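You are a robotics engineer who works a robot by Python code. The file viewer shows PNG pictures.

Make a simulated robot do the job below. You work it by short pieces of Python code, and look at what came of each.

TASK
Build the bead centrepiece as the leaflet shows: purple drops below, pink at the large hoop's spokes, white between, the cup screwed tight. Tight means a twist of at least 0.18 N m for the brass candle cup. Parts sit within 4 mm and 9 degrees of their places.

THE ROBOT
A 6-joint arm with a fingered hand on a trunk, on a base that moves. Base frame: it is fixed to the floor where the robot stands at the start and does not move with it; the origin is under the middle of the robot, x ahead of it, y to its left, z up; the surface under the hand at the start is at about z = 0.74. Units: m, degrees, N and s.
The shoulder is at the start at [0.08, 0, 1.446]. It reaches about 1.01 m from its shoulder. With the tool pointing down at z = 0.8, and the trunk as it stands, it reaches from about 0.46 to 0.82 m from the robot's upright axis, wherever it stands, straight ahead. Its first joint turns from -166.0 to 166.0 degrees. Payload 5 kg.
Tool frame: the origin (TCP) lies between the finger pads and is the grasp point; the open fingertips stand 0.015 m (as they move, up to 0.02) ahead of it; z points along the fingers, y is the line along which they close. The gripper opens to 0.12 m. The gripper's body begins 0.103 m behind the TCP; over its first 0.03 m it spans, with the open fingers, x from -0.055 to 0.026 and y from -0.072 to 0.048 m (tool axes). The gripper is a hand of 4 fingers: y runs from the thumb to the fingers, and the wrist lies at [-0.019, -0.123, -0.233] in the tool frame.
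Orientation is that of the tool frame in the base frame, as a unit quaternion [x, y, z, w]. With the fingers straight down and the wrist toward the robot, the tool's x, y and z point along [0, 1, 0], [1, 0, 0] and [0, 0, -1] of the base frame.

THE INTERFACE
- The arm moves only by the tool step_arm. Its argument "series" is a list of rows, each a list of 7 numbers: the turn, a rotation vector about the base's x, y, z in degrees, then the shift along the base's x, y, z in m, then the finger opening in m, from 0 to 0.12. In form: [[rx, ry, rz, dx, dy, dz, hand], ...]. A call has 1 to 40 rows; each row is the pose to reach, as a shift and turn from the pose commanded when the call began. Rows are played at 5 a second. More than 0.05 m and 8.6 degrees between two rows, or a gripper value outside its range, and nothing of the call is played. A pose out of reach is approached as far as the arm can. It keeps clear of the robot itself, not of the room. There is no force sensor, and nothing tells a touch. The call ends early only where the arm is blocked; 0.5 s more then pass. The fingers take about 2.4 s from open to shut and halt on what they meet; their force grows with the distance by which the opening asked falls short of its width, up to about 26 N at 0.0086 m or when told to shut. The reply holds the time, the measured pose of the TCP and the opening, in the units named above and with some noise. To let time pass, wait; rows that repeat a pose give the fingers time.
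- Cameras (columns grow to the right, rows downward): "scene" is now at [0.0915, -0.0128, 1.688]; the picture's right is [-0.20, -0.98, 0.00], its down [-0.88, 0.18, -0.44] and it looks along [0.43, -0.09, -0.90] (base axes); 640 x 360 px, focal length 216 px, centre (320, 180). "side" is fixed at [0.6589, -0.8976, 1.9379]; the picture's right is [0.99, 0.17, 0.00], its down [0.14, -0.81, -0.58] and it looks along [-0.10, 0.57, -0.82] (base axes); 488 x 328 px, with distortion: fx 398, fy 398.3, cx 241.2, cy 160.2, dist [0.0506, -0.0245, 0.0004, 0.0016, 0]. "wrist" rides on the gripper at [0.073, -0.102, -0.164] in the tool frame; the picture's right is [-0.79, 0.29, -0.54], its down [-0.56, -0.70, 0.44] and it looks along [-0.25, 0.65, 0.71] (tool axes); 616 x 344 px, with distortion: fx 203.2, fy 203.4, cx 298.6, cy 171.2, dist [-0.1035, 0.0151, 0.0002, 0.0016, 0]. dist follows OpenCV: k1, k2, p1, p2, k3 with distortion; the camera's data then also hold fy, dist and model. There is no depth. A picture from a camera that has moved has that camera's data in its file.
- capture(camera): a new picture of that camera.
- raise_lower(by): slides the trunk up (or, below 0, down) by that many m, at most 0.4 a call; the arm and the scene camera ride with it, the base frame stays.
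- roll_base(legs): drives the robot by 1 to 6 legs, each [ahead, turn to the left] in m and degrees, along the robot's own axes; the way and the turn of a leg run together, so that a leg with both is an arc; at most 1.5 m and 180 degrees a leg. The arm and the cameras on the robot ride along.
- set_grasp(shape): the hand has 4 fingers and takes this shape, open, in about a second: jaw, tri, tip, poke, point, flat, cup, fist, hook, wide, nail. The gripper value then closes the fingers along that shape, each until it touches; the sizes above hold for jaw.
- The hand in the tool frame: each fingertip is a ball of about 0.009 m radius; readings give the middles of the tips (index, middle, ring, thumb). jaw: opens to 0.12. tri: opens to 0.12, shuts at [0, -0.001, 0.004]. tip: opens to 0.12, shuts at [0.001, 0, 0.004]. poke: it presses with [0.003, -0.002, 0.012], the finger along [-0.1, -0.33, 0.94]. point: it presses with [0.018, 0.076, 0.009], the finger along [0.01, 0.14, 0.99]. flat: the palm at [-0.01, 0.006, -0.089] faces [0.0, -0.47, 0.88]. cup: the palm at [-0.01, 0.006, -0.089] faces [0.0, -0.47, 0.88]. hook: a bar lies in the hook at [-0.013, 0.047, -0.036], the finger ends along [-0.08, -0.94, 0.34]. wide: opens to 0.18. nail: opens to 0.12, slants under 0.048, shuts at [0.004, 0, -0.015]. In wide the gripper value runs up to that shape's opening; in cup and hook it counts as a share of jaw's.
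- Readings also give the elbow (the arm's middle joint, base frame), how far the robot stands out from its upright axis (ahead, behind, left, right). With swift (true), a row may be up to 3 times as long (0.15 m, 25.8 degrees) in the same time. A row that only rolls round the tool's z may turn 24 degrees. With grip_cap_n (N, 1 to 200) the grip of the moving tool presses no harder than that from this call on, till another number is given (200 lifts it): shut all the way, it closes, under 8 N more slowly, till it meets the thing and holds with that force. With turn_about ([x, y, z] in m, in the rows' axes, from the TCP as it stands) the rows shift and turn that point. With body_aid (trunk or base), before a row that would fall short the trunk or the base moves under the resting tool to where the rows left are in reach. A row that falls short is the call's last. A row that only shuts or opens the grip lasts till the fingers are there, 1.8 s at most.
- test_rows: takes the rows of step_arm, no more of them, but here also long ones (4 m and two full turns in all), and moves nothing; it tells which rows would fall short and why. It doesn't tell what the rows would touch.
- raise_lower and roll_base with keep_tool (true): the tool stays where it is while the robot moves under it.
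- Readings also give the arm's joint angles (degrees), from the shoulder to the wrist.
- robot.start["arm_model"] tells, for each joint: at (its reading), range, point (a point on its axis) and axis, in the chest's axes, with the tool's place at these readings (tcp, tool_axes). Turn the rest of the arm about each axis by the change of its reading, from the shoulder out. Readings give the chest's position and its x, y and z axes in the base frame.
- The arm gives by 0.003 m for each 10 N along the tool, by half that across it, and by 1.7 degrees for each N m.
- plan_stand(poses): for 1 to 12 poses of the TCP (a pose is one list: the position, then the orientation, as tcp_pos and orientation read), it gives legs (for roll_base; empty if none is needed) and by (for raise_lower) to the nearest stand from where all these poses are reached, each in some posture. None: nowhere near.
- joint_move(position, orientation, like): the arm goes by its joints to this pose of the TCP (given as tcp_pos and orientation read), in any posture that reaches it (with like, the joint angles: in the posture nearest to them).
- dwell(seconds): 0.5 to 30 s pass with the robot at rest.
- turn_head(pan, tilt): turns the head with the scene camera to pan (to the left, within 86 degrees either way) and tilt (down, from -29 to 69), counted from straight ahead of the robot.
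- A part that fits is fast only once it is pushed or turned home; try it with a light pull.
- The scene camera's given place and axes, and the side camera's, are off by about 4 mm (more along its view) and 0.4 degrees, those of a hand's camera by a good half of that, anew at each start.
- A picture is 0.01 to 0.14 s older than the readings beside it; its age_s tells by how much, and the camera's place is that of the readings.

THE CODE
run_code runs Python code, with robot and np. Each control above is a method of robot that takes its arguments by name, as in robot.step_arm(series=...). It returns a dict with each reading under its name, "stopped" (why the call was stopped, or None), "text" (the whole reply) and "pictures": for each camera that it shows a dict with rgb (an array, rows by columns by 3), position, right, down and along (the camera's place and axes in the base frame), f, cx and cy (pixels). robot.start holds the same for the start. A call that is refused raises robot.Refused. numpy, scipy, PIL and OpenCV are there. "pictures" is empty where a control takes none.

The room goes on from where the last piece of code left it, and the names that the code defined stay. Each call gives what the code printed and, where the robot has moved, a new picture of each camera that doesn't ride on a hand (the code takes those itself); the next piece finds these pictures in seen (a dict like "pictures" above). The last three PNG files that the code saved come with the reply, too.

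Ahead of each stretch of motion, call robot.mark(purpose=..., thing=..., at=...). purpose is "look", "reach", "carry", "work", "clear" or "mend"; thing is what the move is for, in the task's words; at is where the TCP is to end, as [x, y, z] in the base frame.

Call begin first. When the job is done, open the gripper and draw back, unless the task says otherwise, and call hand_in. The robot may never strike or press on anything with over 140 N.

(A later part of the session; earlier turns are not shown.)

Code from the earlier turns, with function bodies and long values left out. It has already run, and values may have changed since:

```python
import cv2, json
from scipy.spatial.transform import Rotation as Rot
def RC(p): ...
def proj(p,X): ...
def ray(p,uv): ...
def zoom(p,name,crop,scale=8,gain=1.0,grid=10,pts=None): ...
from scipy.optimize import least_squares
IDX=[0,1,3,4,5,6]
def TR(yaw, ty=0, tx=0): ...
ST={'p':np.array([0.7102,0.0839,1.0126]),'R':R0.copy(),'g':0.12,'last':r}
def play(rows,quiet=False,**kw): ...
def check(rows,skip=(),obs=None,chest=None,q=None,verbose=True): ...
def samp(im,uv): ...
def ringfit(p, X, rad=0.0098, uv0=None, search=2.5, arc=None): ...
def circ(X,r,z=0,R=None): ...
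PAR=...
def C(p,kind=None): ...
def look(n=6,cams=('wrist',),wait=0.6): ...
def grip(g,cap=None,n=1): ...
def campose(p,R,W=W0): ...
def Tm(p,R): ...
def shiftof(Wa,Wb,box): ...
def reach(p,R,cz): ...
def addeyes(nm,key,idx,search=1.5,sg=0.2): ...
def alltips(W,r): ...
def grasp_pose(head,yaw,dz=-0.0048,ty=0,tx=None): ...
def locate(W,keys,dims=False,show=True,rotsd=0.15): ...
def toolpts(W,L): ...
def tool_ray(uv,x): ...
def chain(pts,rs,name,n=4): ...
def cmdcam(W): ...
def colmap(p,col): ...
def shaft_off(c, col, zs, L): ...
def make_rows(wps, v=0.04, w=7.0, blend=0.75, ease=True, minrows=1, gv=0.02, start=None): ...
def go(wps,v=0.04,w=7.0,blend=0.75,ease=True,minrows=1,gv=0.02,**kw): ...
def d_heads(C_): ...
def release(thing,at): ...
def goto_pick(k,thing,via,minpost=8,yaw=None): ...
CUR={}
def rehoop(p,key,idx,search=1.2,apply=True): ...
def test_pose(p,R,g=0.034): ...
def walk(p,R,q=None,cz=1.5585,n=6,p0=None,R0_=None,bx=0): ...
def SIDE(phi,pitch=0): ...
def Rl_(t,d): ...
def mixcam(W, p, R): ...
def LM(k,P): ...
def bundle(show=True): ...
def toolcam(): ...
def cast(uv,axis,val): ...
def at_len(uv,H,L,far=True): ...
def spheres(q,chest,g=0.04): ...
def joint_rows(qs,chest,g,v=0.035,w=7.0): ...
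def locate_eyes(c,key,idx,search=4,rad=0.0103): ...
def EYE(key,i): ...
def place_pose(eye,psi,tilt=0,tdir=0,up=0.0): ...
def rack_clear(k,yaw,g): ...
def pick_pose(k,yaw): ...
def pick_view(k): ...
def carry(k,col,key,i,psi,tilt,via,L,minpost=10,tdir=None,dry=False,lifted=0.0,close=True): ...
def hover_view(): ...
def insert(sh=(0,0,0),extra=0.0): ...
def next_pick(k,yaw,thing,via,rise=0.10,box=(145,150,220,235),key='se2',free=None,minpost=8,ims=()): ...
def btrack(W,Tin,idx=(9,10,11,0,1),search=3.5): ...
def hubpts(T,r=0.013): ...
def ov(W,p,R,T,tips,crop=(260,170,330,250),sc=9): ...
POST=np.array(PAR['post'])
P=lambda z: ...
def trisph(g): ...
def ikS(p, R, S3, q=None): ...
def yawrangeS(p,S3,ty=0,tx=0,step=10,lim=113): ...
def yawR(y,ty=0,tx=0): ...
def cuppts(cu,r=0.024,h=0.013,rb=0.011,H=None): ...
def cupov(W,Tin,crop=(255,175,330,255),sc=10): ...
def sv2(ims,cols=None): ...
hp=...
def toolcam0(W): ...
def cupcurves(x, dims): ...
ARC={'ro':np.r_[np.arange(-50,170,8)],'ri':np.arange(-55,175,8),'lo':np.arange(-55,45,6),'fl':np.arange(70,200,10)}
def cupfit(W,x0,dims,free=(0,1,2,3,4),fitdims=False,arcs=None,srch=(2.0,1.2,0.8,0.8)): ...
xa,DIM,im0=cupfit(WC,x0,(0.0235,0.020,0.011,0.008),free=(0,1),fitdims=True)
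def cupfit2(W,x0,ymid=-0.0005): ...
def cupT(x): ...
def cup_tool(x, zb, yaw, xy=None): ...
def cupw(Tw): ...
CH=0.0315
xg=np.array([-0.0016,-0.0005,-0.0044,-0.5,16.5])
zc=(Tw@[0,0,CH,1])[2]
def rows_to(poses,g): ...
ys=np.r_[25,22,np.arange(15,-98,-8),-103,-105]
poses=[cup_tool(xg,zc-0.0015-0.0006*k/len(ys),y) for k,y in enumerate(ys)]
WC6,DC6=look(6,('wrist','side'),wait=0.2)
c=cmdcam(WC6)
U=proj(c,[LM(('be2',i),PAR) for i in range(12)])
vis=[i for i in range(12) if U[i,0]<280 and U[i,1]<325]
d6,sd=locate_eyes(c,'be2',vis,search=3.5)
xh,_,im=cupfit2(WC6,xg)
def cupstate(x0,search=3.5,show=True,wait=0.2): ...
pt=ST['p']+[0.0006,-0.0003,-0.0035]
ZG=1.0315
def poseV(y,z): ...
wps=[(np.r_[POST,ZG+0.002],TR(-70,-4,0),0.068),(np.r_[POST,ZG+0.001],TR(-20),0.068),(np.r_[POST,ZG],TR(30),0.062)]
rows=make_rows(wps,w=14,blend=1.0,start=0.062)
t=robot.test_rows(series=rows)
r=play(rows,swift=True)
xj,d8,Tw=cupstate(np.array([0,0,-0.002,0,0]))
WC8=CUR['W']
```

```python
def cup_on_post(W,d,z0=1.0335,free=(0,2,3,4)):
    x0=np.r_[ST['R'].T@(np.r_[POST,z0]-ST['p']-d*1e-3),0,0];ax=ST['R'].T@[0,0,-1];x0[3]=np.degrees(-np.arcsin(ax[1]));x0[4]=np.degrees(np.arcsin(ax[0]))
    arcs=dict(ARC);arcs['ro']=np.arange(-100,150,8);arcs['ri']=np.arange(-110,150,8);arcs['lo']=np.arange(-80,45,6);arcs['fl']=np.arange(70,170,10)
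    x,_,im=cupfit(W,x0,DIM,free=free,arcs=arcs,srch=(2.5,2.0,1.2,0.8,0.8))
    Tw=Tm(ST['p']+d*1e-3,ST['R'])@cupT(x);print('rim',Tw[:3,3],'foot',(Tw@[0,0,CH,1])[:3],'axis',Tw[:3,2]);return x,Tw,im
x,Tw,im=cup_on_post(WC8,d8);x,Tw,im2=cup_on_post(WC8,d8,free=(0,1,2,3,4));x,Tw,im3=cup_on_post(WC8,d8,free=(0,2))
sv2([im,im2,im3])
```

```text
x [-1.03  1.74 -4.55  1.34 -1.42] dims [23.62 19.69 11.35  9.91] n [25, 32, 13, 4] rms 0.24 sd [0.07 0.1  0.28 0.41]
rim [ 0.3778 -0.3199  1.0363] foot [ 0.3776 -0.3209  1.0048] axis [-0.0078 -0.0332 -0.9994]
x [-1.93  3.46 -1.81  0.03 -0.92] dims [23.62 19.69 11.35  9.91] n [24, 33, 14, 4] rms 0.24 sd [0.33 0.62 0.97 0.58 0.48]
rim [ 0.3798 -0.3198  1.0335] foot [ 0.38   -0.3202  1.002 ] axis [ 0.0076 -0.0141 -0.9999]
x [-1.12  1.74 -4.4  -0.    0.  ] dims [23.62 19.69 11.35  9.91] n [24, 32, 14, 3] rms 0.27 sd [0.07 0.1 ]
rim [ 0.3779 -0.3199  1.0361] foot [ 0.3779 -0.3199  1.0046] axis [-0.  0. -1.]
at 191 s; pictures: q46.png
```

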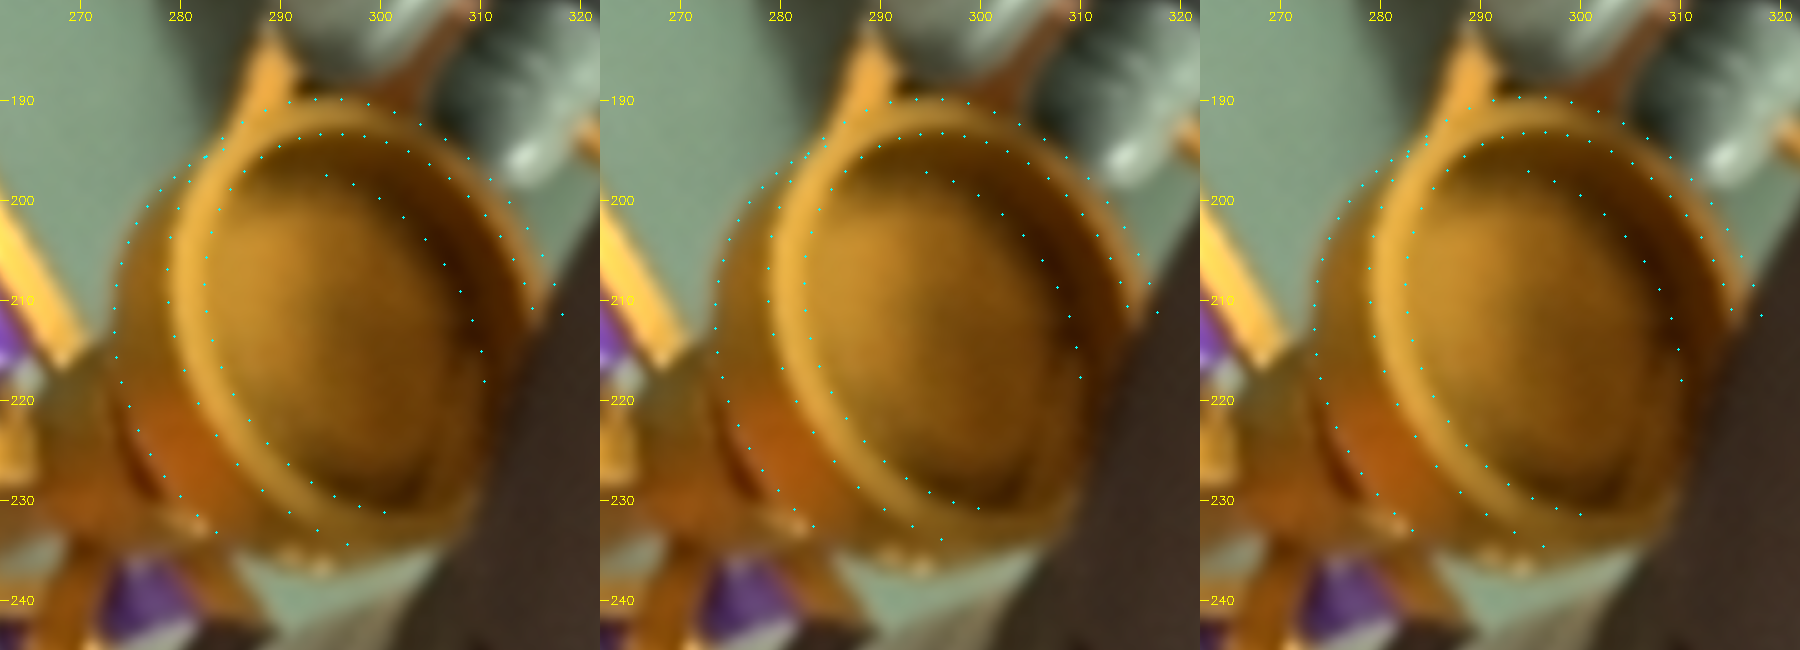

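```python
D0=CUR['D']
def stroke(y0,y1,z0,z1,step=8.4,xy0=(0.3786,-0.3195),xy1=(0.3776,-0.3196)):
    L=abs(y1-y0);N=int(np.ceil(L/step+1.2));s=np.linspace(0,1,N+1)[1:];a=1.2/N;vm=1/(1-a)
    u=np.where(s<a,vm*s*s/(2*a),np.where(s>1-a,1-vm*(1-s)**2/(2*a),vm*(s-a/2)))
    out=[]
    for k in u:
        y=y0+(y1-y0)*k;f=(30-y)/155;out.append((np.r_[np.array(xy0)*(1-f)+np.array(xy1)*f,z0+(z1-z0)*k],TR(y)))
    return out
robot.mark(purpose='work',thing='brass candle cup',at=np.round(np.r_[POST,1.032],4).tolist())
r=play(rows_to([(np.array([0.3786,-0.3195,1.0335]),TR(30))],0.054),quiet=True)
r=grip(0.0,cap=8);assert 0.033<r['grip_width']<0.05
rows=rows_to(stroke(30,-125,1.0325,1.0315),0.0)
t=robot.test_rows(series=rows);assert 'every row' in t['text'],t['text']
r=play(rows);print(r['fingertips'])
xk,d9,Tw=cupstate(np.array([0,0,-0.002,0,0]));WC9=CUR['W'];DC9=CUR['D']
rehoop(DC9,'be2',[2,1,0,11,10,8,7,6],apply=False)
```

```text
t 192.7 n 1 p [ 0.3768 -0.3196  1.0318] err mm [-1.8 -0.1 -1.7] rot [0.21 0.14 0.16] w 0.0393 tips [0.0111, 0.0283, 0.0052] [0.0001, -0.0305, 0.0031] chest 1.5561 q [63.2, 11.6, 0.0, 101.8, 40.0, -110.7, -77.8]
t 197.1 n 20 p [ 0.3766 -0.3203  1.0317] err mm [-1.  -0.7  0.2] rot [-0.07 -0.22 -0.02] w 0.0384 tips [0.0104, 0.0269, 0.0048] [0.0, -0.031, 0.0033] chest 1.5561 q [30.7, 6.2, 0.0, 108.8, -40.3, -112.0, 77.8]
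[[0.0104, 0.0269, 0.0048], [-0.0108, 0.0272, 0.0051], [-0.0331, -0.0052, -0.078], [0.0, -0.031, 0.0033]]
eyes [0, 1, 9, 10, 11] true-cmd [-0.61 -0.62  1.94] [0.1  0.12 0.33]
x [-1.44 -0.5  -0.88  0.45  0.82] dims [23.62 19.69 11.35  9.91] n [21, 18, 14, 5] rms 0.36 sd [0.11 0.2  0.59 0.44]
rim [ 0.3761 -0.319   1.0343] foot [ 0.3766 -0.319   1.0028] axis [ 0.0162 -0.0018 -0.9999]
hoop moved [-0.06  0.01  0.16] res [ 0.    0.11  0.11  0.02  0.02 -0.22 -0.07  0.04  0.1  -0.02 -0.04  0.03 -0.05 -0.02 -0.05 -0.02]
at 197 s; pictures: scene, side, q47.png
```

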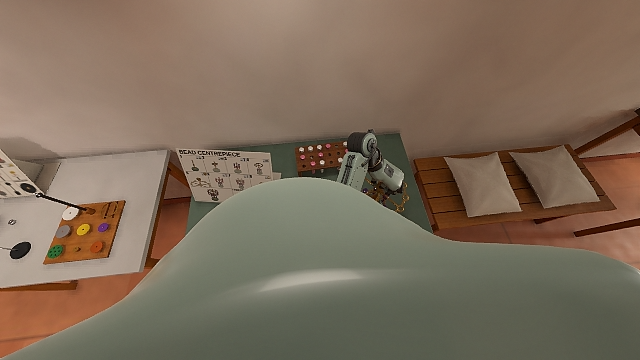

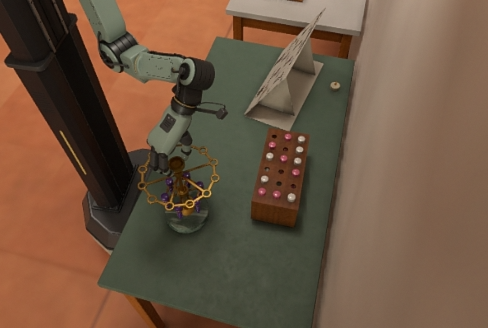

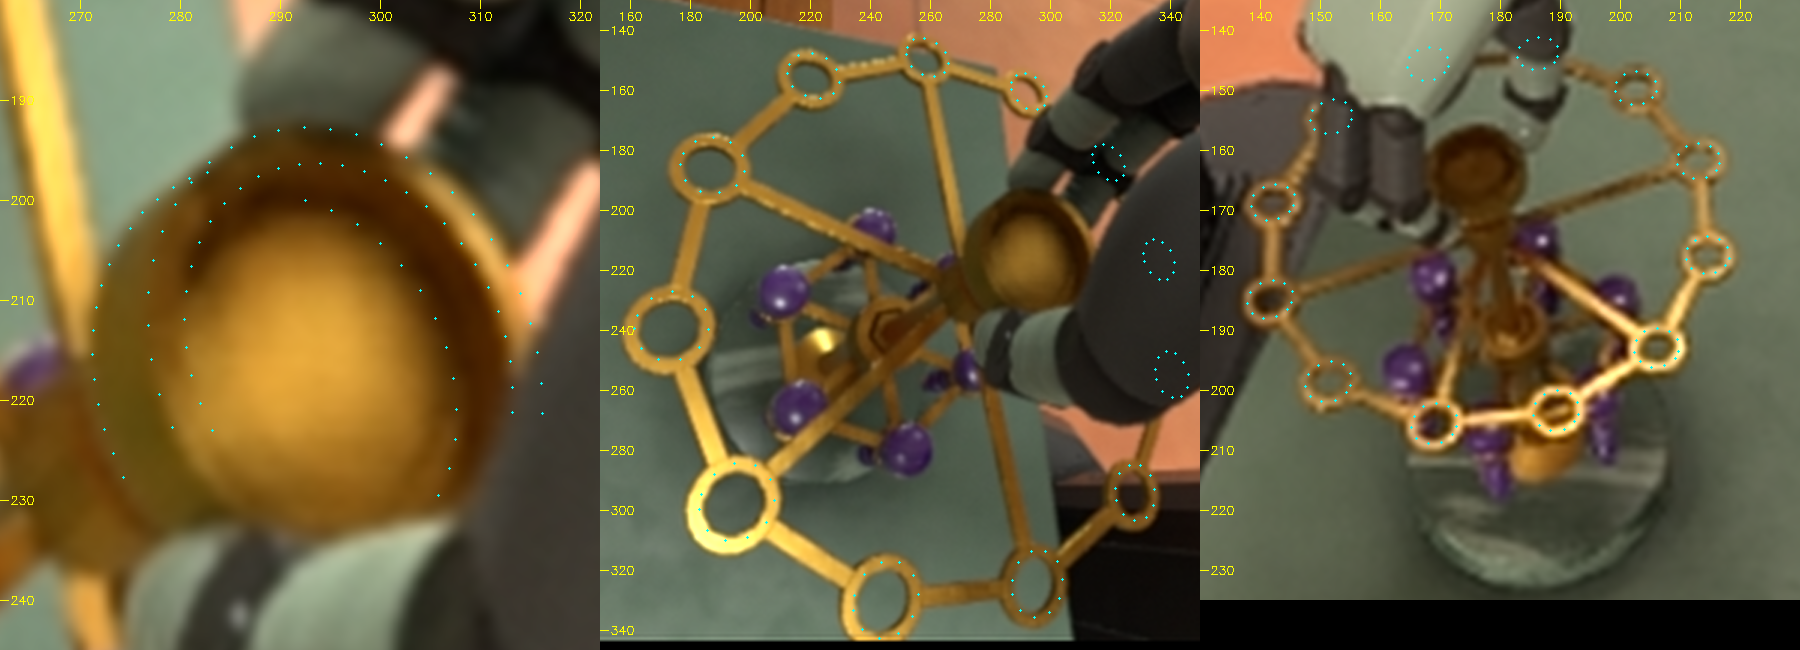

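```python
def windback(z,y0=None,g=0.062,y1=30):
    y0=np.degrees(np.arctan2(ST['R'][1,1],ST['R'][0,1]))
    poses=stroke(y0,y1,ST['p'][2],z,step=17)
    rows=rows_to(poses,g)
    for l,gg in zip(rows[-3:],(0.061,0.059,0.057)): l[6]=0.057 if l is rows[-1] else gg
    t=robot.test_rows(series=rows);assert 'every row' in t['text'],t['text']
    grip(0.058);return play(rows,swift=True)
def measure_top():
    W,D=look(8,('wrist','side'),wait=0.3);c=cmdcam(W)
    d,sd=locate_eyes(c,'be2',[2,3,4,5,6],search=3.5);print('true-cmd',d.round(2))
    x,Tw,im=cup_on_post(W,d,z0=1.034,free=(0,2));CUR.update(W=W,D=D);return x,Tw,im,d
robot.mark(purpose='work',thing='brass candle cup',at=np.round(np.r_[POST,1.032],4).tolist())
r=windback(1.0325)
x,Tw,im,d10=measure_top();WC10=CUR['W']
sv2([im,zoom(WC8,None,(255,205,295,245),15,2.0,10),zoom(WC10,None,(255,205,295,245),15,2.0,10)])
```

```text
t 198.7 n 1 p [ 0.3758 -0.3202  1.031 ] err mm [-1.8 -0.6 -0.5] rot [-0.07 -0.22  0.2 ] w 0.0581 tips [0.0106, 0.0382, 0.0047] [-0.0002, -0.0391, 0.0028] chest 1.5561 q [30.8, 6.1, 0.0, 108.7, -40.2, -111.9, 77.5]
t 201.4 n 11 p [ 0.3777 -0.3202  1.0336] err mm [-0.9 -0.7  1.1] rot [ 0.35 -0.07  0.16] w 0.0567 tips [0.0106, 0.0382, 0.0047] [0.0003, -0.0382, 0.0034] chest 1.5561 q [63.3, 11.7, 0.0, 101.6, 40.1, -110.7, -77.9]
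true-cmd [-1.57 -0.85  1.34]
x [ 0.3   0.95 -1.96 -0.    0.  ] dims [23.62 19.69 11.35  9.91] n [24, 33, 17, 5] rms 0.32 sd [0.07 0.1 ]
rim [ 0.3777 -0.3196  1.0358] foot [ 0.3777 -0.3196  1.0043] axis [-0.  0. -1.]
at 201 s; pictures: scene, side, q48.png
```

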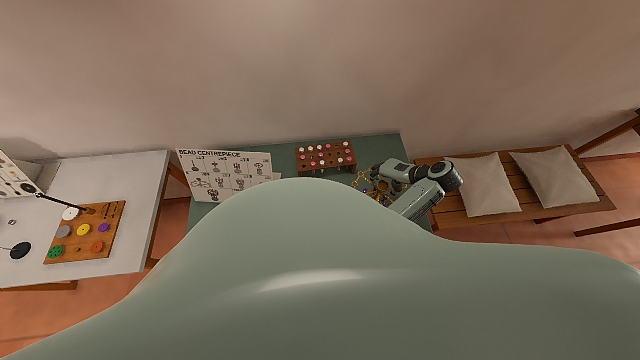

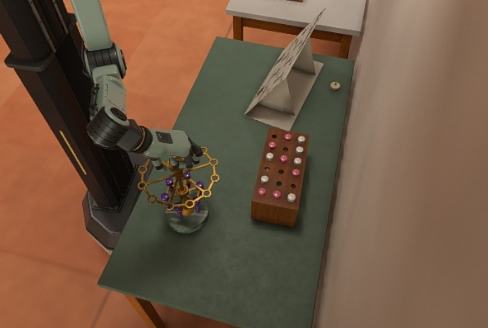

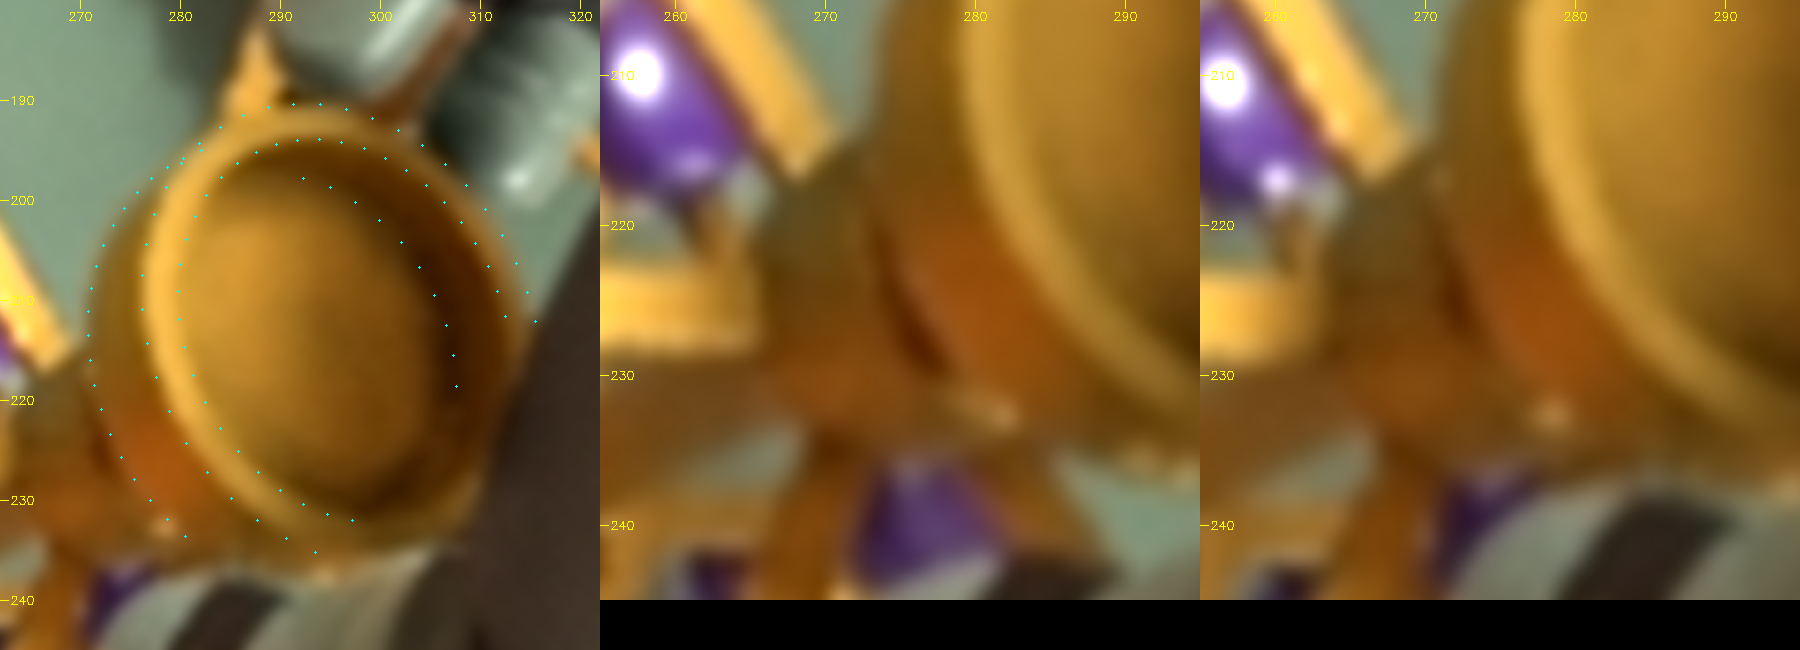

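```python
def cup_rel(W,eyes):
    c=cmdcam(W);d,sd=locate_eyes(c,'be2',eyes,search=4);print('true-cmd',d.round(2))
    x0=np.r_[ST['R'].T@(np.r_[POST,1.035]-ST['p']-d*1e-3),0,0]
    x,_,im=cupfit(W,x0,DIM,free=(0,2),srch=(2.5,2.0,1.2,0.8,0.8))
    Tw=Tm(ST['p']+d*1e-3,ST['R'])@cupT(x);print('rim',Tw[:3,3]);return im
robot.mark(purpose='work',thing='brass candle cup',at=np.round(np.r_[POST,1.030],4).tolist())
r=grip(0.0,cap=8);assert 0.033<r['grip_width']<0.05
r=play(rows_to(stroke(30,-125,1.0315,1.0295),0.0))
W,D=look(10,('wrist','side'),wait=0.2);WC11,DC11=W,D;ia=cup_rel(W,[0,1,9,10,11])
rehoop(D,'be2',[2,1,0,11,10,8,7,6],apply=False)
r=go([(ST['p']+[0,0,0.005],ST['R'],0,0.0025)])
W,D=look(10,('wrist','side'),wait=0.2);WC12,DC12=W,D;ib=cup_rel(W,[0,1,9,10,11])
sv2([ia,ib]);sv2([zoom(d_,None,(160,150,195,185),17,1.8,10) for d_ in (DC9,DC11,DC12)])
```

```text
t 203.2 n 1 p [ 0.3778 -0.3199  1.0333] err mm [-0.8 -0.4  0.8] rot [ 0.37  0.18 -0.  ] w 0.0402 tips [0.0124, 0.0277, 0.005] [-0.0006, -0.0302, 0.003] chest 1.5561 q [63.3, 11.7, 0.0, 101.5, 40.0, -110.7, -77.7]
t 207.5 n 20 p [ 0.3762 -0.3198  1.0309] err mm [-1.4 -0.2  1.4] rot [-0.47 -0.33  0.09] w 0.0402 tips [0.0125, 0.0265, 0.0043] [-0.0004, -0.0312, 0.0025] chest 1.556 q [30.5, 5.8, 0.0, 108.9, -40.4, -111.5, 78.1]
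true-cmd [-0.26 -0.47  3.02]
x [-1.17 -0.69 -1.91  0.    0.  ] dims [23.62 19.69 11.35  9.91] n [17, 17, 16, 8] rms 0.36 sd [0.08 0.13]
rim [ 0.3768 -0.3188  1.0344]
hoop moved [-0.05  0.02  0.13] res [-0.    0.09  0.12  0.02  0.02 -0.25 -0.08  0.05  0.09 -0.02 -0.03  0.04 -0.05 -0.01 -0.05 -0.03]
t 208.2 n 2 p [ 0.3757 -0.3195  1.032 ] err mm [-1.9  0.1 -2.5] rot [-0.32 -0.26  0.09] w 0.0397 tips [0.0125, 0.0265, 0.0043] [-0.0004, -0.0312, 0.0025] chest 1.5579 q [30.5, 5.9, 0.0, 109.1, -40.5, -111.9, 77.7]
true-cmd [-0.56  0.02 -0.94]
x [-1.08 -0.46 -0.43  0.    0.  ] dims [23.62 19.69 11.35  9.91] n [16, 17, 16, 8] rms 0.37 sd [0.09 0.14]
rim [ 0.3764 -0.3186  1.034 ]
at 208 s; pictures: scene, side, q49.png, q50.png
```

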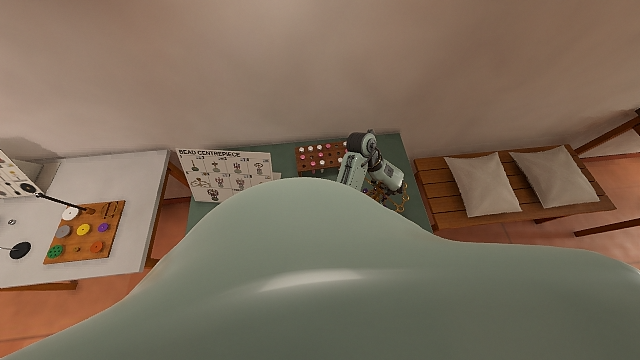

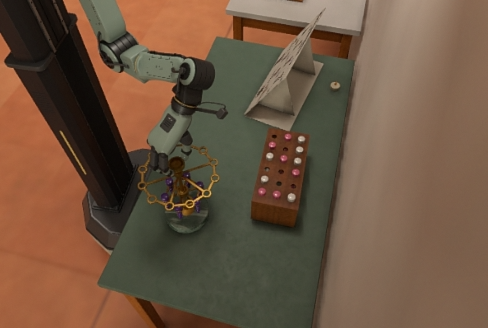

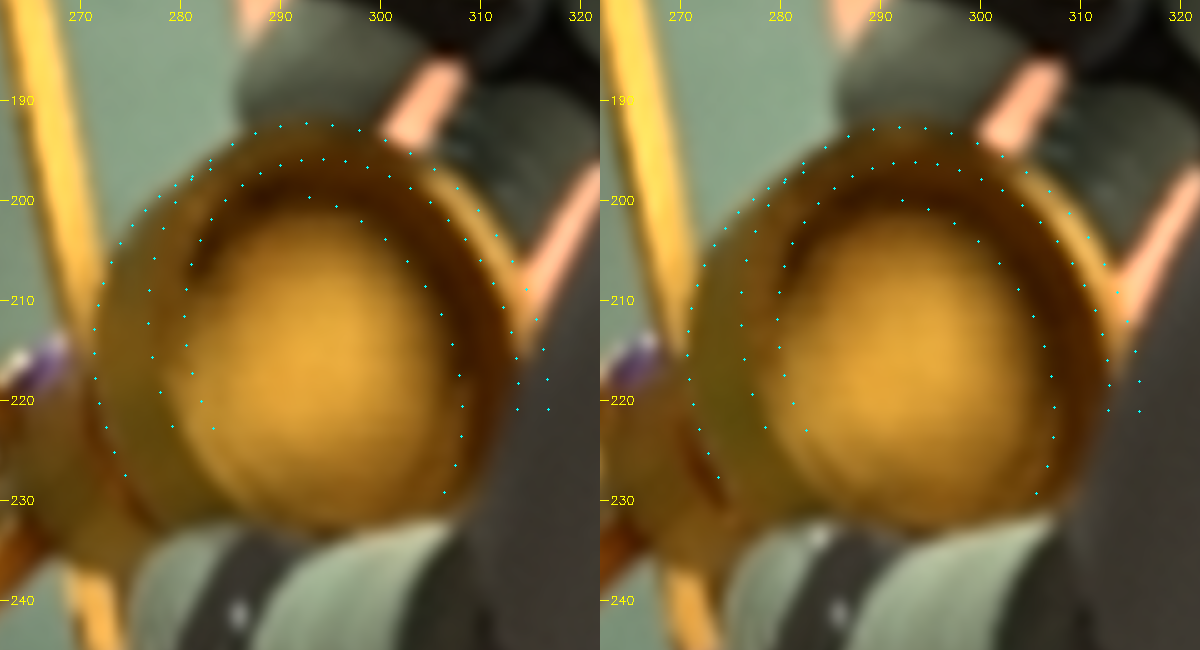

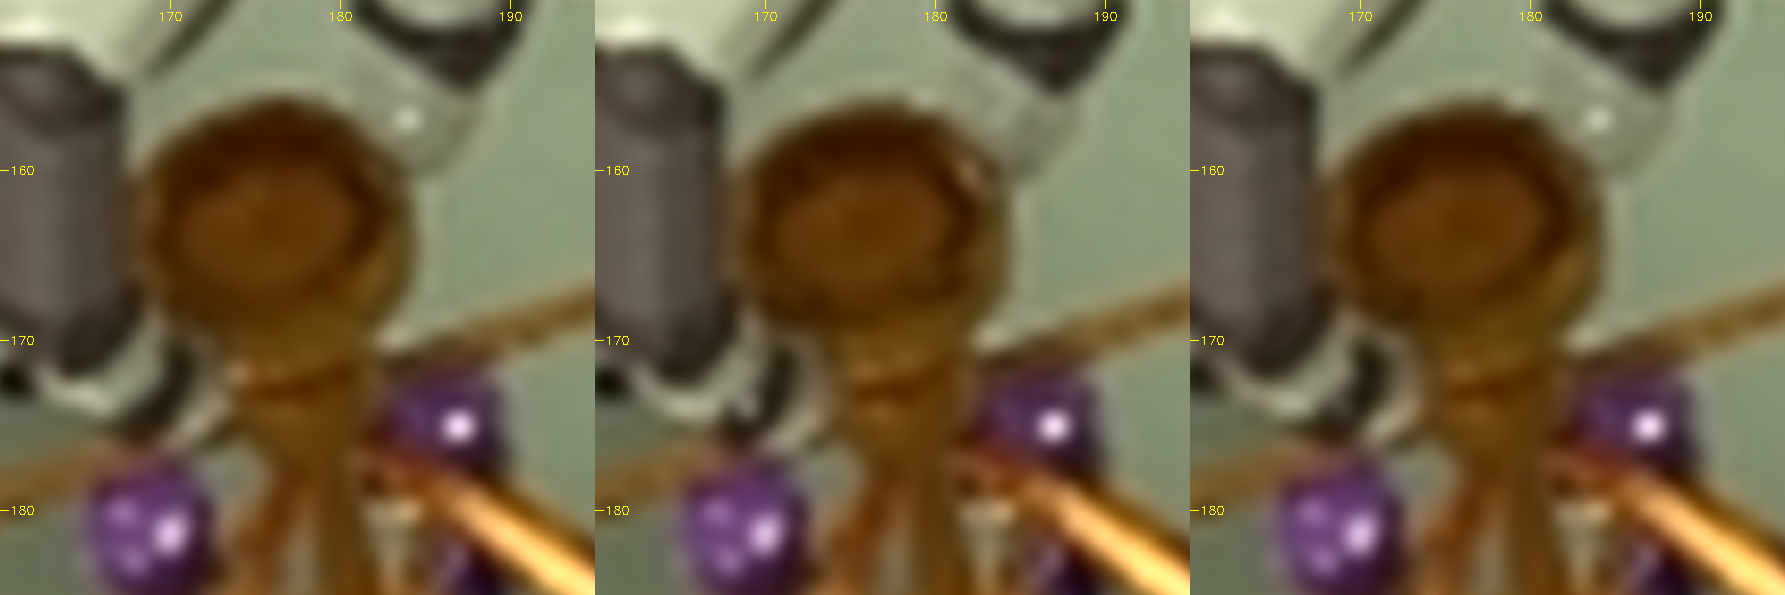

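```python
def top_edge(D,xs=np.arange(172.5,179.6,0.5)):
    g=np.log(D['f32'][...,1]+5);ys=np.arange(152.5,158.6,0.05);o=[]
    for x in xs:
        v=samp(D['f32'][...,1],np.c_[0*ys+x,ys]);lo,hi=v[-10:].mean(),v[:15].mean();o.append(ys[0]+np.clip((v-lo)/(hi-lo),0,1).sum()*0.05)
    return np.mean(o)
print([round(top_edge(d_),3) for d_ in (DC9,DC11,DC12)],'px per mm',(proj(C(DC9),np.r_[POST,1.034])-proj(C(DC9),np.r_[POST,1.035]))[0])
robot.mark(purpose='work',thing='brass candle cup',at=np.round(np.r_[POST,1.032],4).tolist())
r=windback(1.0315)
x,Tw,im,d10=measure_top();WC13=CUR['W']
sv2([im,zoom(WC10,None,(255,205,295,245),15,2.0,10),zoom(WC13,None,(255,205,295,245),15,2.0,10)])
```

```text
[np.float64(156.26), np.float64(156.518), np.float64(156.488)] px per mm [0.0483 0.2072]
t 209.7 n 1 p [ 0.3754 -0.3206  1.0343] err mm [-2.2 -1.  -0.2] rot [-0.32 -0.26  0.2 ] w 0.0579 tips [0.0126, 0.0368, 0.0039] [-0.0003, -0.0387, 0.0023] chest 1.5572 q [30.5, 6.0, 0.0, 109.3, -40.5, -112.0, 77.4]
t 212.4 n 11 p [ 0.3772 -0.3198  1.0313] err mm [-1.4 -0.3 -0.2] rot [0.31 0.08 0.25] w 0.0559 tips [0.011, 0.0365, 0.005] [0.0, -0.037, 0.0035] chest 1.5572 q [63.3, 11.6, 0.0, 101.4, 39.9, -110.5, -78.1]
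true-cmd [-1.7  -1.02  0.52]
x [ 0.37  1.14 -3.16 -0.    0.  ] dims [23.62 19.69 11.35  9.91] n [25, 33, 18, 3] rms 0.3 sd [0.07 0.1 ]
rim [ 0.3777 -0.3196  1.0352] foot [ 0.3777 -0.3196  1.0037] axis [-0.  0. -1.]
at 212 s; pictures: scene, side, q51.png
```

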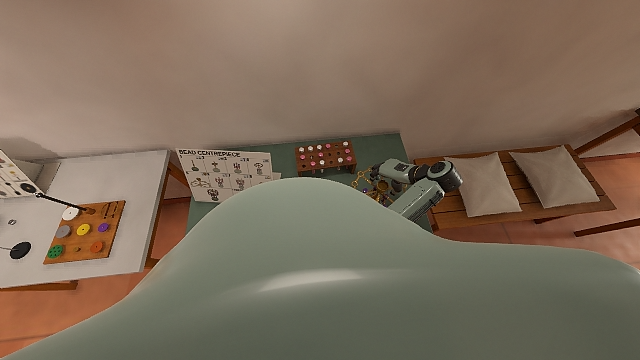

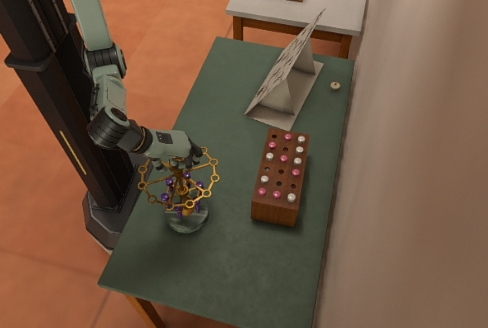

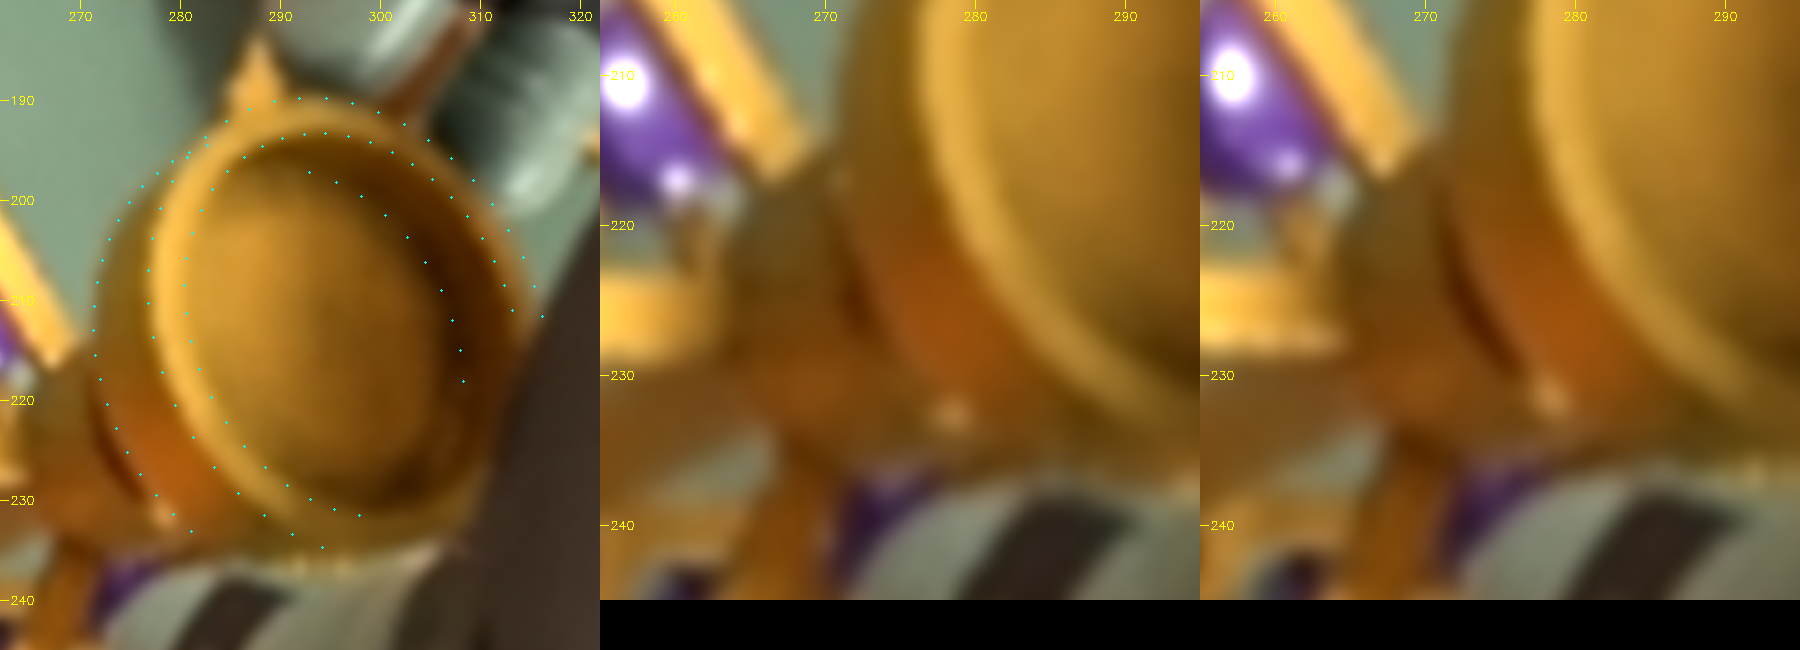

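```python
def twist(W,p=None,R=None,eyes=(0,1,9,10,11)):
    # turn of the camera about the vertical, against its commanded pose, from the hoop's eyes
    c=C(campose(ST['p'] if p is None else p,ST['R'] if R is None else R,W));X=np.array([LM(('be2',i),PAR) for i in eyes]);U=np.array([ringfit(c,x,0.0103,None,4) for x in X]);P0=np.r_[POST,1.03]
    def mk(x):
        Rr=Rot.from_rotvec(x[3:],degrees=True).as_matrix();q=dict(c);q['position']=P0+Rr@(c['position']-P0)+x[:3]*1e-3;q['right'],q['down'],q['along']=RC(c)@Rr.T;return q
    s=least_squares(lambda x:np.r_[(proj(mk(x),X)-U).ravel()/0.15,x[:3]/3,x[3:5]/0.3,x[5]/3],np.zeros(6));return s.x.round(2)
pE=np.array([0.3776,-0.3196,0]);RE=TR(-125)
print(twist(WC9,pE+[0,0,1.0315],RE),twist(WC11,pE+[0,0,1.0295],RE),twist(WC12,pE+[0,0,1.0345],RE))
robot.mark(purpose='work',thing='brass candle cup',at=np.round(np.r_[POST,1.030],4).tolist())
r=grip(0.0,cap=4.5);assert 0.033<r['grip_width']<0.05
r=play(rows_to(stroke(30,-125,1.0310,1.0303),0.0))
W,D=look(10,('wrist','side'),wait=0.0);WC14,DC14=W,D;ia=cup_rel(W,[0,1,9,10,11]);print('twist',twist(W),'edge',top_edge(D))
rehoop(D,'be2',[2,1,0,11,10,8,7,6],apply=False)
sv2([zoom(d_,None,(160,150,195,185),17,1.8,10) for d_ in (DC9,DC12,DC14)])
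```

```text
[-0.71 -0.56  1.93  0.11 -0.18 -0.1 ] [-0.37 -0.74  3.1   0.08 -0.09  0.17] [-0.58 -0.09 -0.87  0.04 -0.    0.06]
t 213.9 n 1 p [ 0.3777 -0.3196  1.0313] err mm [-0.9 -0.1 -0.2] rot [ 0.33  0.34 -0.  ] w 0.0412 tips [0.011, 0.0291, 0.0036] [0.0001, -0.0305, 0.003] chest 1.5572 q [63.3, 11.6, 0.0, 101.4, 39.9, -110.5, -77.9]
t 218.2 n 20 p [ 0.3759 -0.319   1.032 ] err mm [-1.7  0.6  1.7] rot [-0.54 -0.19 -0.02] w 0.0404 tips [0.0111, 0.0279, 0.0046] [-0.0002, -0.0327, 0.0024] chest 1.5571 q [30.4, 6.0, 0.0, 108.6, -40.6, -111.7, 78.2]
true-cmd [-0.15  0.51  1.96]
x [-1.61  0.18 -0.23  0.    0.  ] dims [23.62 19.69 11.35  9.91] n [17, 17, 16, 8] rms 0.38 sd [0.08 0.14]
rim [ 0.376  -0.3183  1.0325]
twist [-0.49 -0.56  2.01 -0.   -0.12  0.85] edge 156.6845106124878
hoop moved [-0.06  0.02  0.14] res [ 0.02  0.07  0.15  0.02  0.02 -0.27 -0.08  0.05  0.07 -0.02 -0.03  0.04 -0.05  0.01 -0.06 -0.03]
at 218 s; pictures: scene, side, q52.png
```

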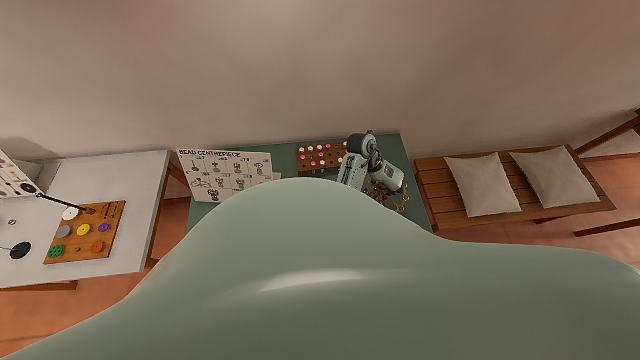

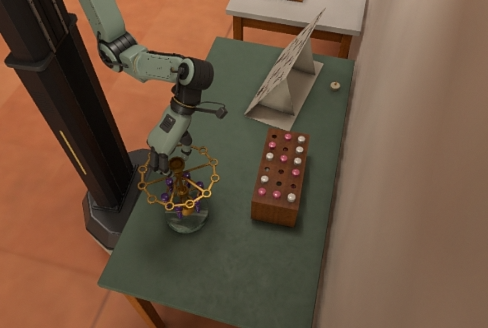

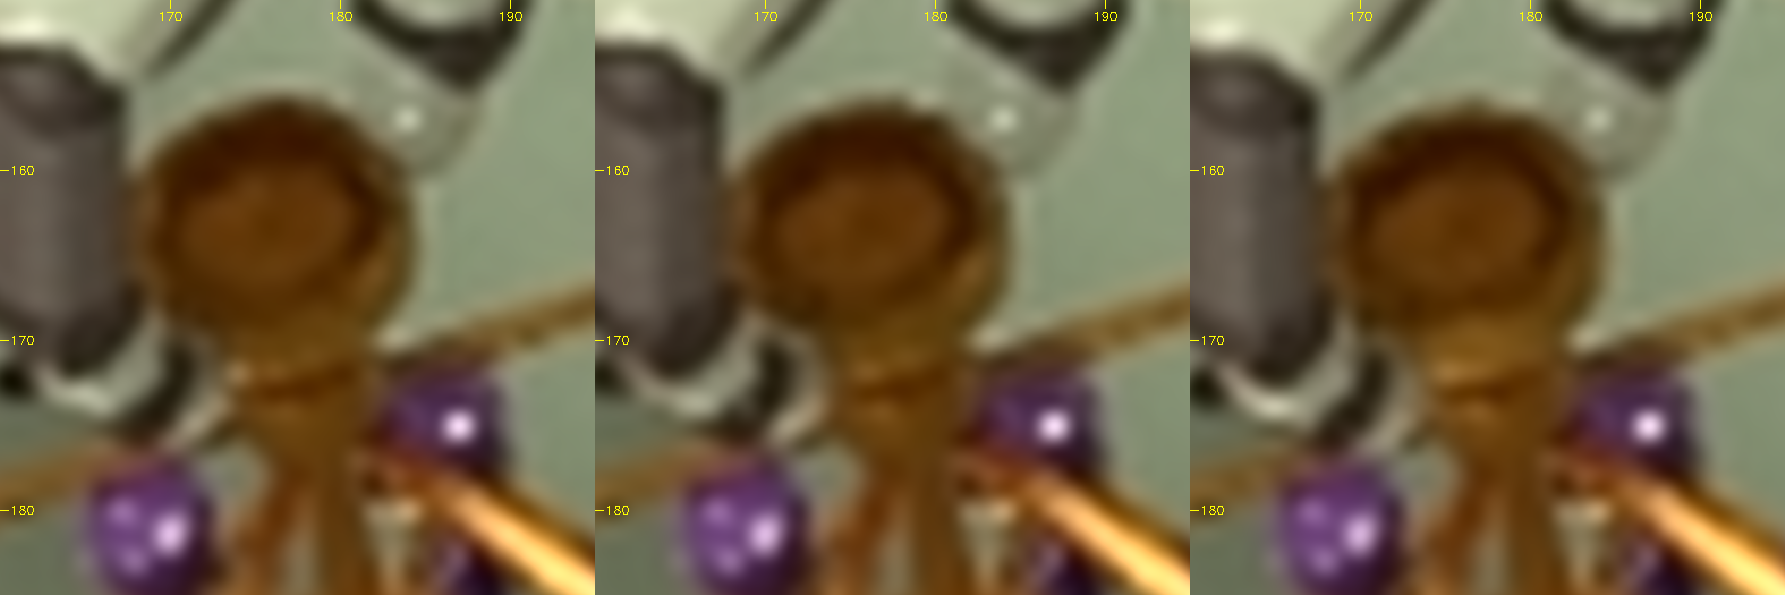

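```python
W,D=look(10,('wrist','side'),wait=0.5);WC14,DC14=W,D;ia=cup_rel(W,[0,1,9,10,11]);print('twist',twist(W),'edge',top_edge(D))
```

```text
true-cmd [-0.15  0.49  1.95]
x [-1.57  0.16 -0.22  0.    0.  ] dims [23.62 19.69 11.35  9.91] n [17, 18, 16, 8] rms 0.37 sd [0.08 0.14]
rim [ 0.3761 -0.3183  1.0325]
twist [-0.48 -0.6   2.05  0.03 -0.12  0.85] edge 156.68371647198995
at 218 s; pictures: none, as the robot has not moved
```

```python
def relrot(Wa_,Wb_,mask=None):
    # small turn of the camera from a to b, from features far from the hand
    ga,gb=[cv2.cvtColor(w['rgb'],cv2.COLOR_RGB2GRAY) for w in (Wa_,Wb_)]
    m=np.zeros_like(ga);m[5:115,5:610]=255;m[115:160,440:610]=0;m[:,:150]=255
    p=cv2.goodFeaturesToTrack(ga,150,0.01,6,mask=m);q,st,_=cv2.calcOpticalFlowPyrLK(ga,gb,p,None,winSize=(15,15),maxLevel=2)
    p,q=p[st[:,0]==1,0].astype(float),q[st[:,0]==1,0].astype(float);c=C(campose(ST['p'],RE,Wa_))
    A,B=ray(c,p),ray(c,q);keep=A[:,2]>-0.75
    s=least_squares(lambda x:(Rot.from_rotvec(x,degrees=True).apply(B[keep])-A[keep]).ravel()*200,np.zeros(3),loss='soft_l1',f_scale=0.1)
    return s.x.round(2),keep.sum(),np.median(np.abs(s.fun)).round(3)
print(relrot(WC9,WC11),relrot(WC9,WC12),relrot(WC9,WC14));print([w.get('age_s') for w in (WC9,WC11,WC12,WC14)])
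sv2([zoom(WC12,None,(0,0,616,344),1.5,1.3,40),zoom(WC14,None,(0,0,616,344),1.5,1.3,40)])
```

```text
(array([-0.3 ,  0.01,  0.29]), np.int64(128), np.float64(0.059)) (array([-0.11,  0.16,  0.19]), np.int64(128), np.float64(0.042)) (array([-0.13, -0.  ,  0.93]), np.int64(128), np.float64(0.063))
[0.071, 0.078, 0.075, 0.08]
at 218 s; pictures: q53.png
```

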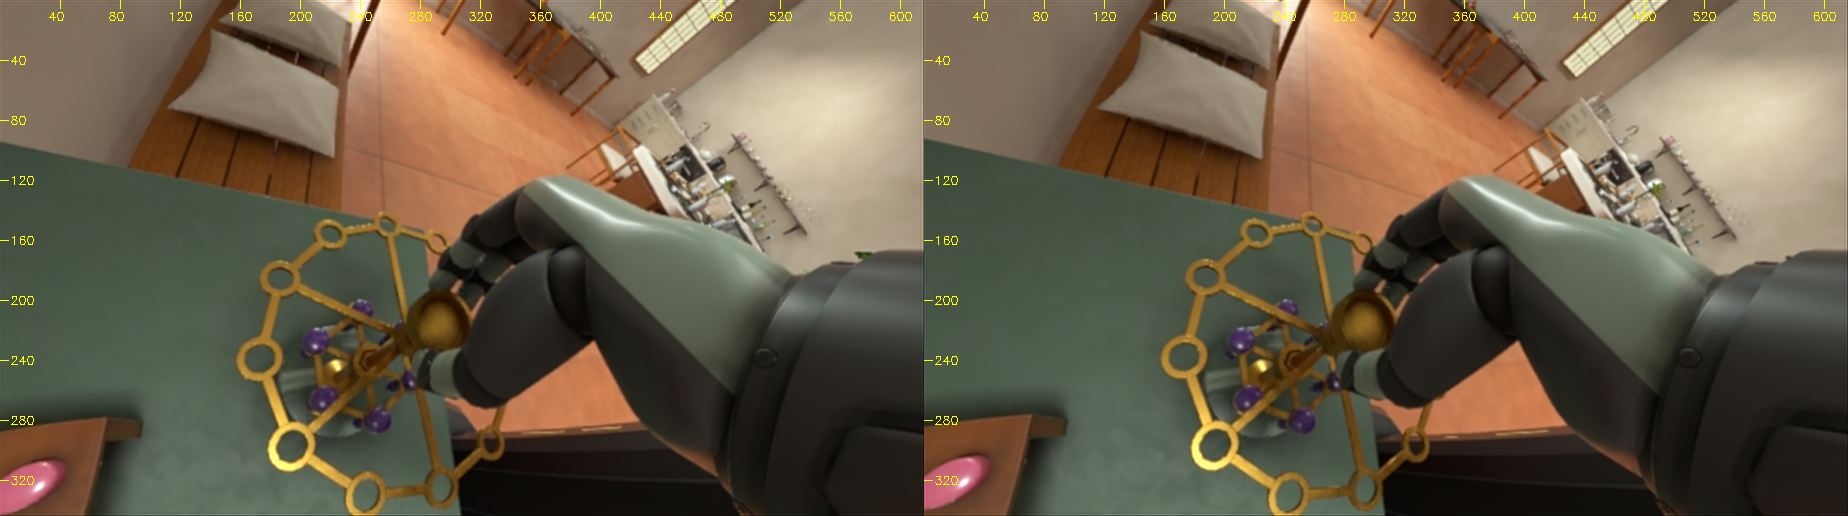

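```python
robot.mark(purpose='work',thing='brass candle cup',at=np.round(np.r_[POST,1.031],4).tolist())
r=windback(1.0308)
x,Tw,im,d10=measure_top();WC15=CUR['W']
sv2([im,zoom(WC13,None,(255,205,295,245),15,2.0,10),zoom(WC15,None,(255,205,295,245),15,2.0,10)])
```

```text
t 219.8 n 1 p [ 0.3768 -0.3205  1.0302] err mm [-0.8 -0.9 -0.1] rot [-0.25 -0.04  0.2 ] w 0.0576 tips [0.0101, 0.0377, 0.0055] [-0.0002, -0.0386, 0.0029] chest 1.5572 q [30.5, 6.0, 0.0, 108.5, -40.5, -111.6, 77.9]
t 222.5 n 11 p [ 0.3776 -0.3195  1.0306] err mm [-1.  -0.  -0.2] rot [0.41 0.03 0.25] w 0.0562 tips [0.0116, 0.0372, 0.0059] [-0.0007, -0.0383, 0.0028] chest 1.5572 q [63.3, 11.7, 0.0, 101.3, 40.1, -110.6, -78.2]
true-cmd [-1.94 -0.72  1.68]
x [-0.04  1.2  -2.31 -0.    0.  ] dims [23.62 19.69 11.35  9.91] n [25, 33, 19, 5] rms 0.31 sd [0.07 0.09]
rim [ 0.3777 -0.3197  1.0348] foot [ 0.3777 -0.3197  1.0033] axis [-0.  0. -1.]
at 222 s; pictures: scene, side, q54.png
```

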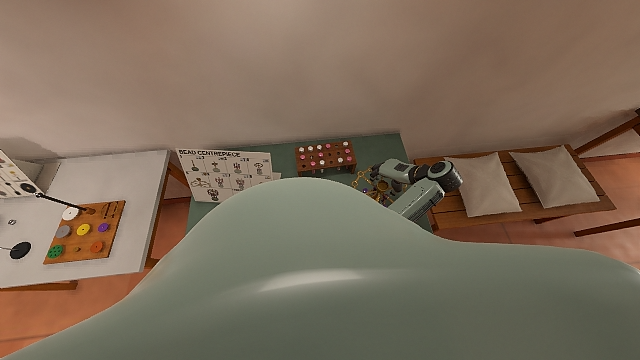

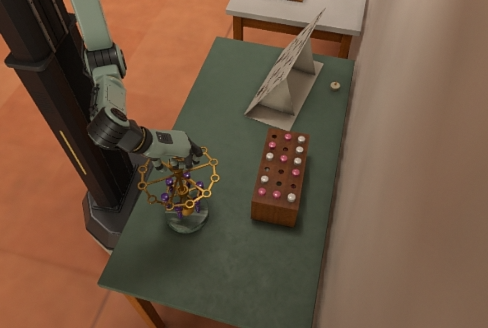

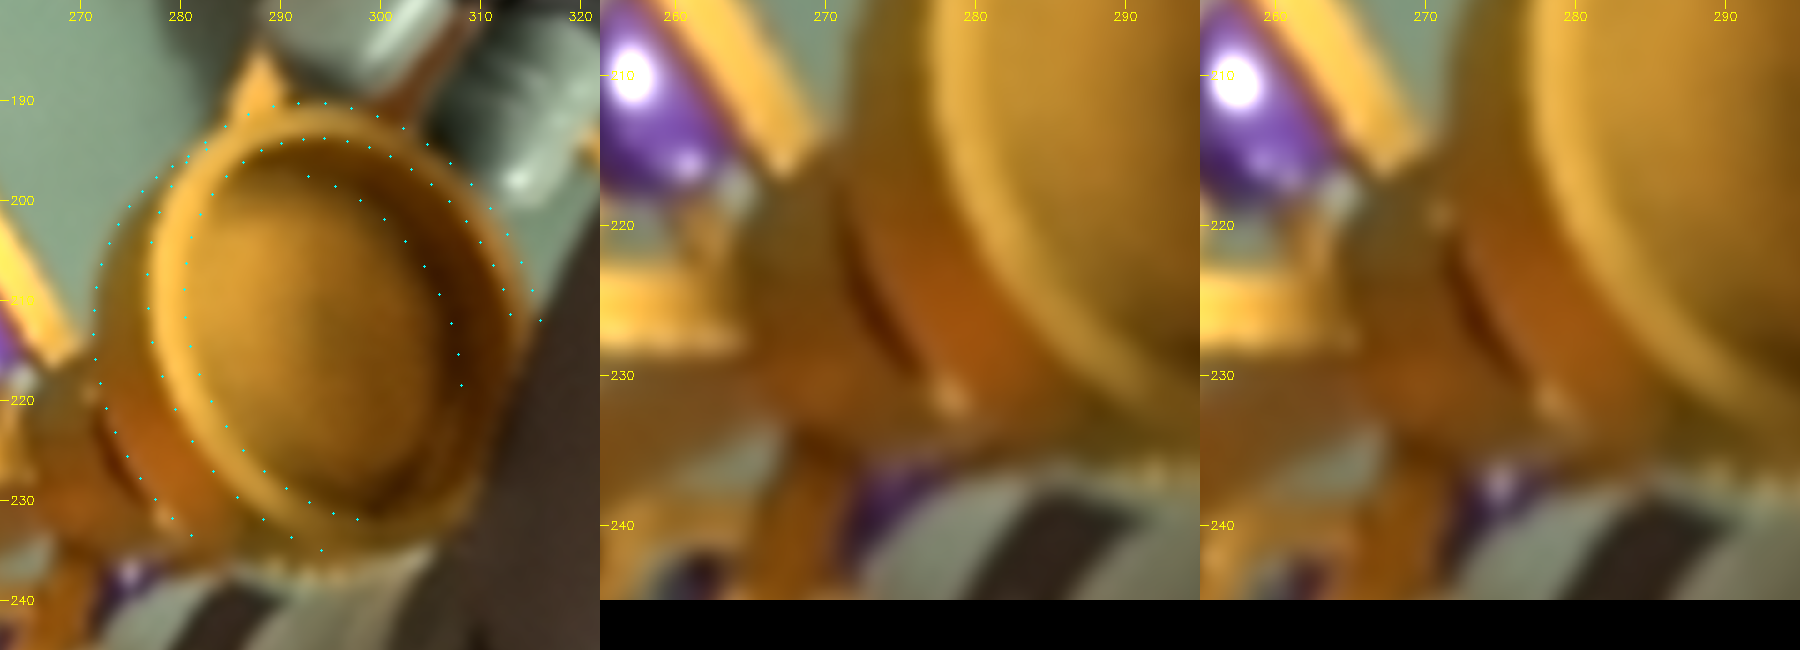

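```python
def endcheck():
    W,D=look(10,('wrist','side'),wait=0.3);CUR.update(W=W,D=D);print('twist',twist(W),'bg',relrot(WC9,W)[0],'edge',round(top_edge(D),3))
    rehoop(D,'be2',[2,1,0,11,10,8,7,6],apply=False);return W,D
robot.mark(purpose='work',thing='brass candle cup',at=np.round(np.r_[POST,1.029],4).tolist())
r=grip(0.0,cap=8);assert 0.033<r['grip_width']<0.05
ps=stroke(30,-125,1.0288,1.0282);rows=rows_to(ps+ps[-1:],0.0)
r=play(rows)
WC16,DC16=endcheck()
sv2([zoom(d_,None,(160,150,195,185),17,1.8,10) for d_ in (DC12,DC14,DC16)])
```

```text
t 224.0 n 1 p [ 0.3787 -0.3197  1.0315] err mm [ 0.1 -0.2  0.7] rot [0.47 0.13 0.16] w 0.0371 tips [0.0123, 0.0272, 0.0045] [-0.0002, -0.031, 0.004] chest 1.5572 q [63.2, 11.6, 0.0, 101.4, 40.0, -110.6, -77.9]
t 228.4 n 21 p [ 0.3747 -0.3193  1.029 ] err mm [-2.9  0.3  0.8] rot [-0.43 -0.22  0.09] w 0.0377 tips [0.012, 0.0261, 0.0047] [-0.0001, -0.0315, 0.0032] chest 1.5563 q [30.6, 5.9, 0.0, 108.6, -40.4, -111.4, 78.1]
twist [-0.89 -0.41  3.01 -0.07 -0.07  0.06] bg [-0.21  0.08  0.19] edge 156.853
hoop moved [-0.04 -0.    0.13] res [-0.02  0.1   0.1   0.01  0.02 -0.26 -0.08  0.06  0.07 -0.01 -0.01  0.02 -0.05 -0.01 -0.03 -0.03]
at 228 s; pictures: scene, side, q55.png
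```

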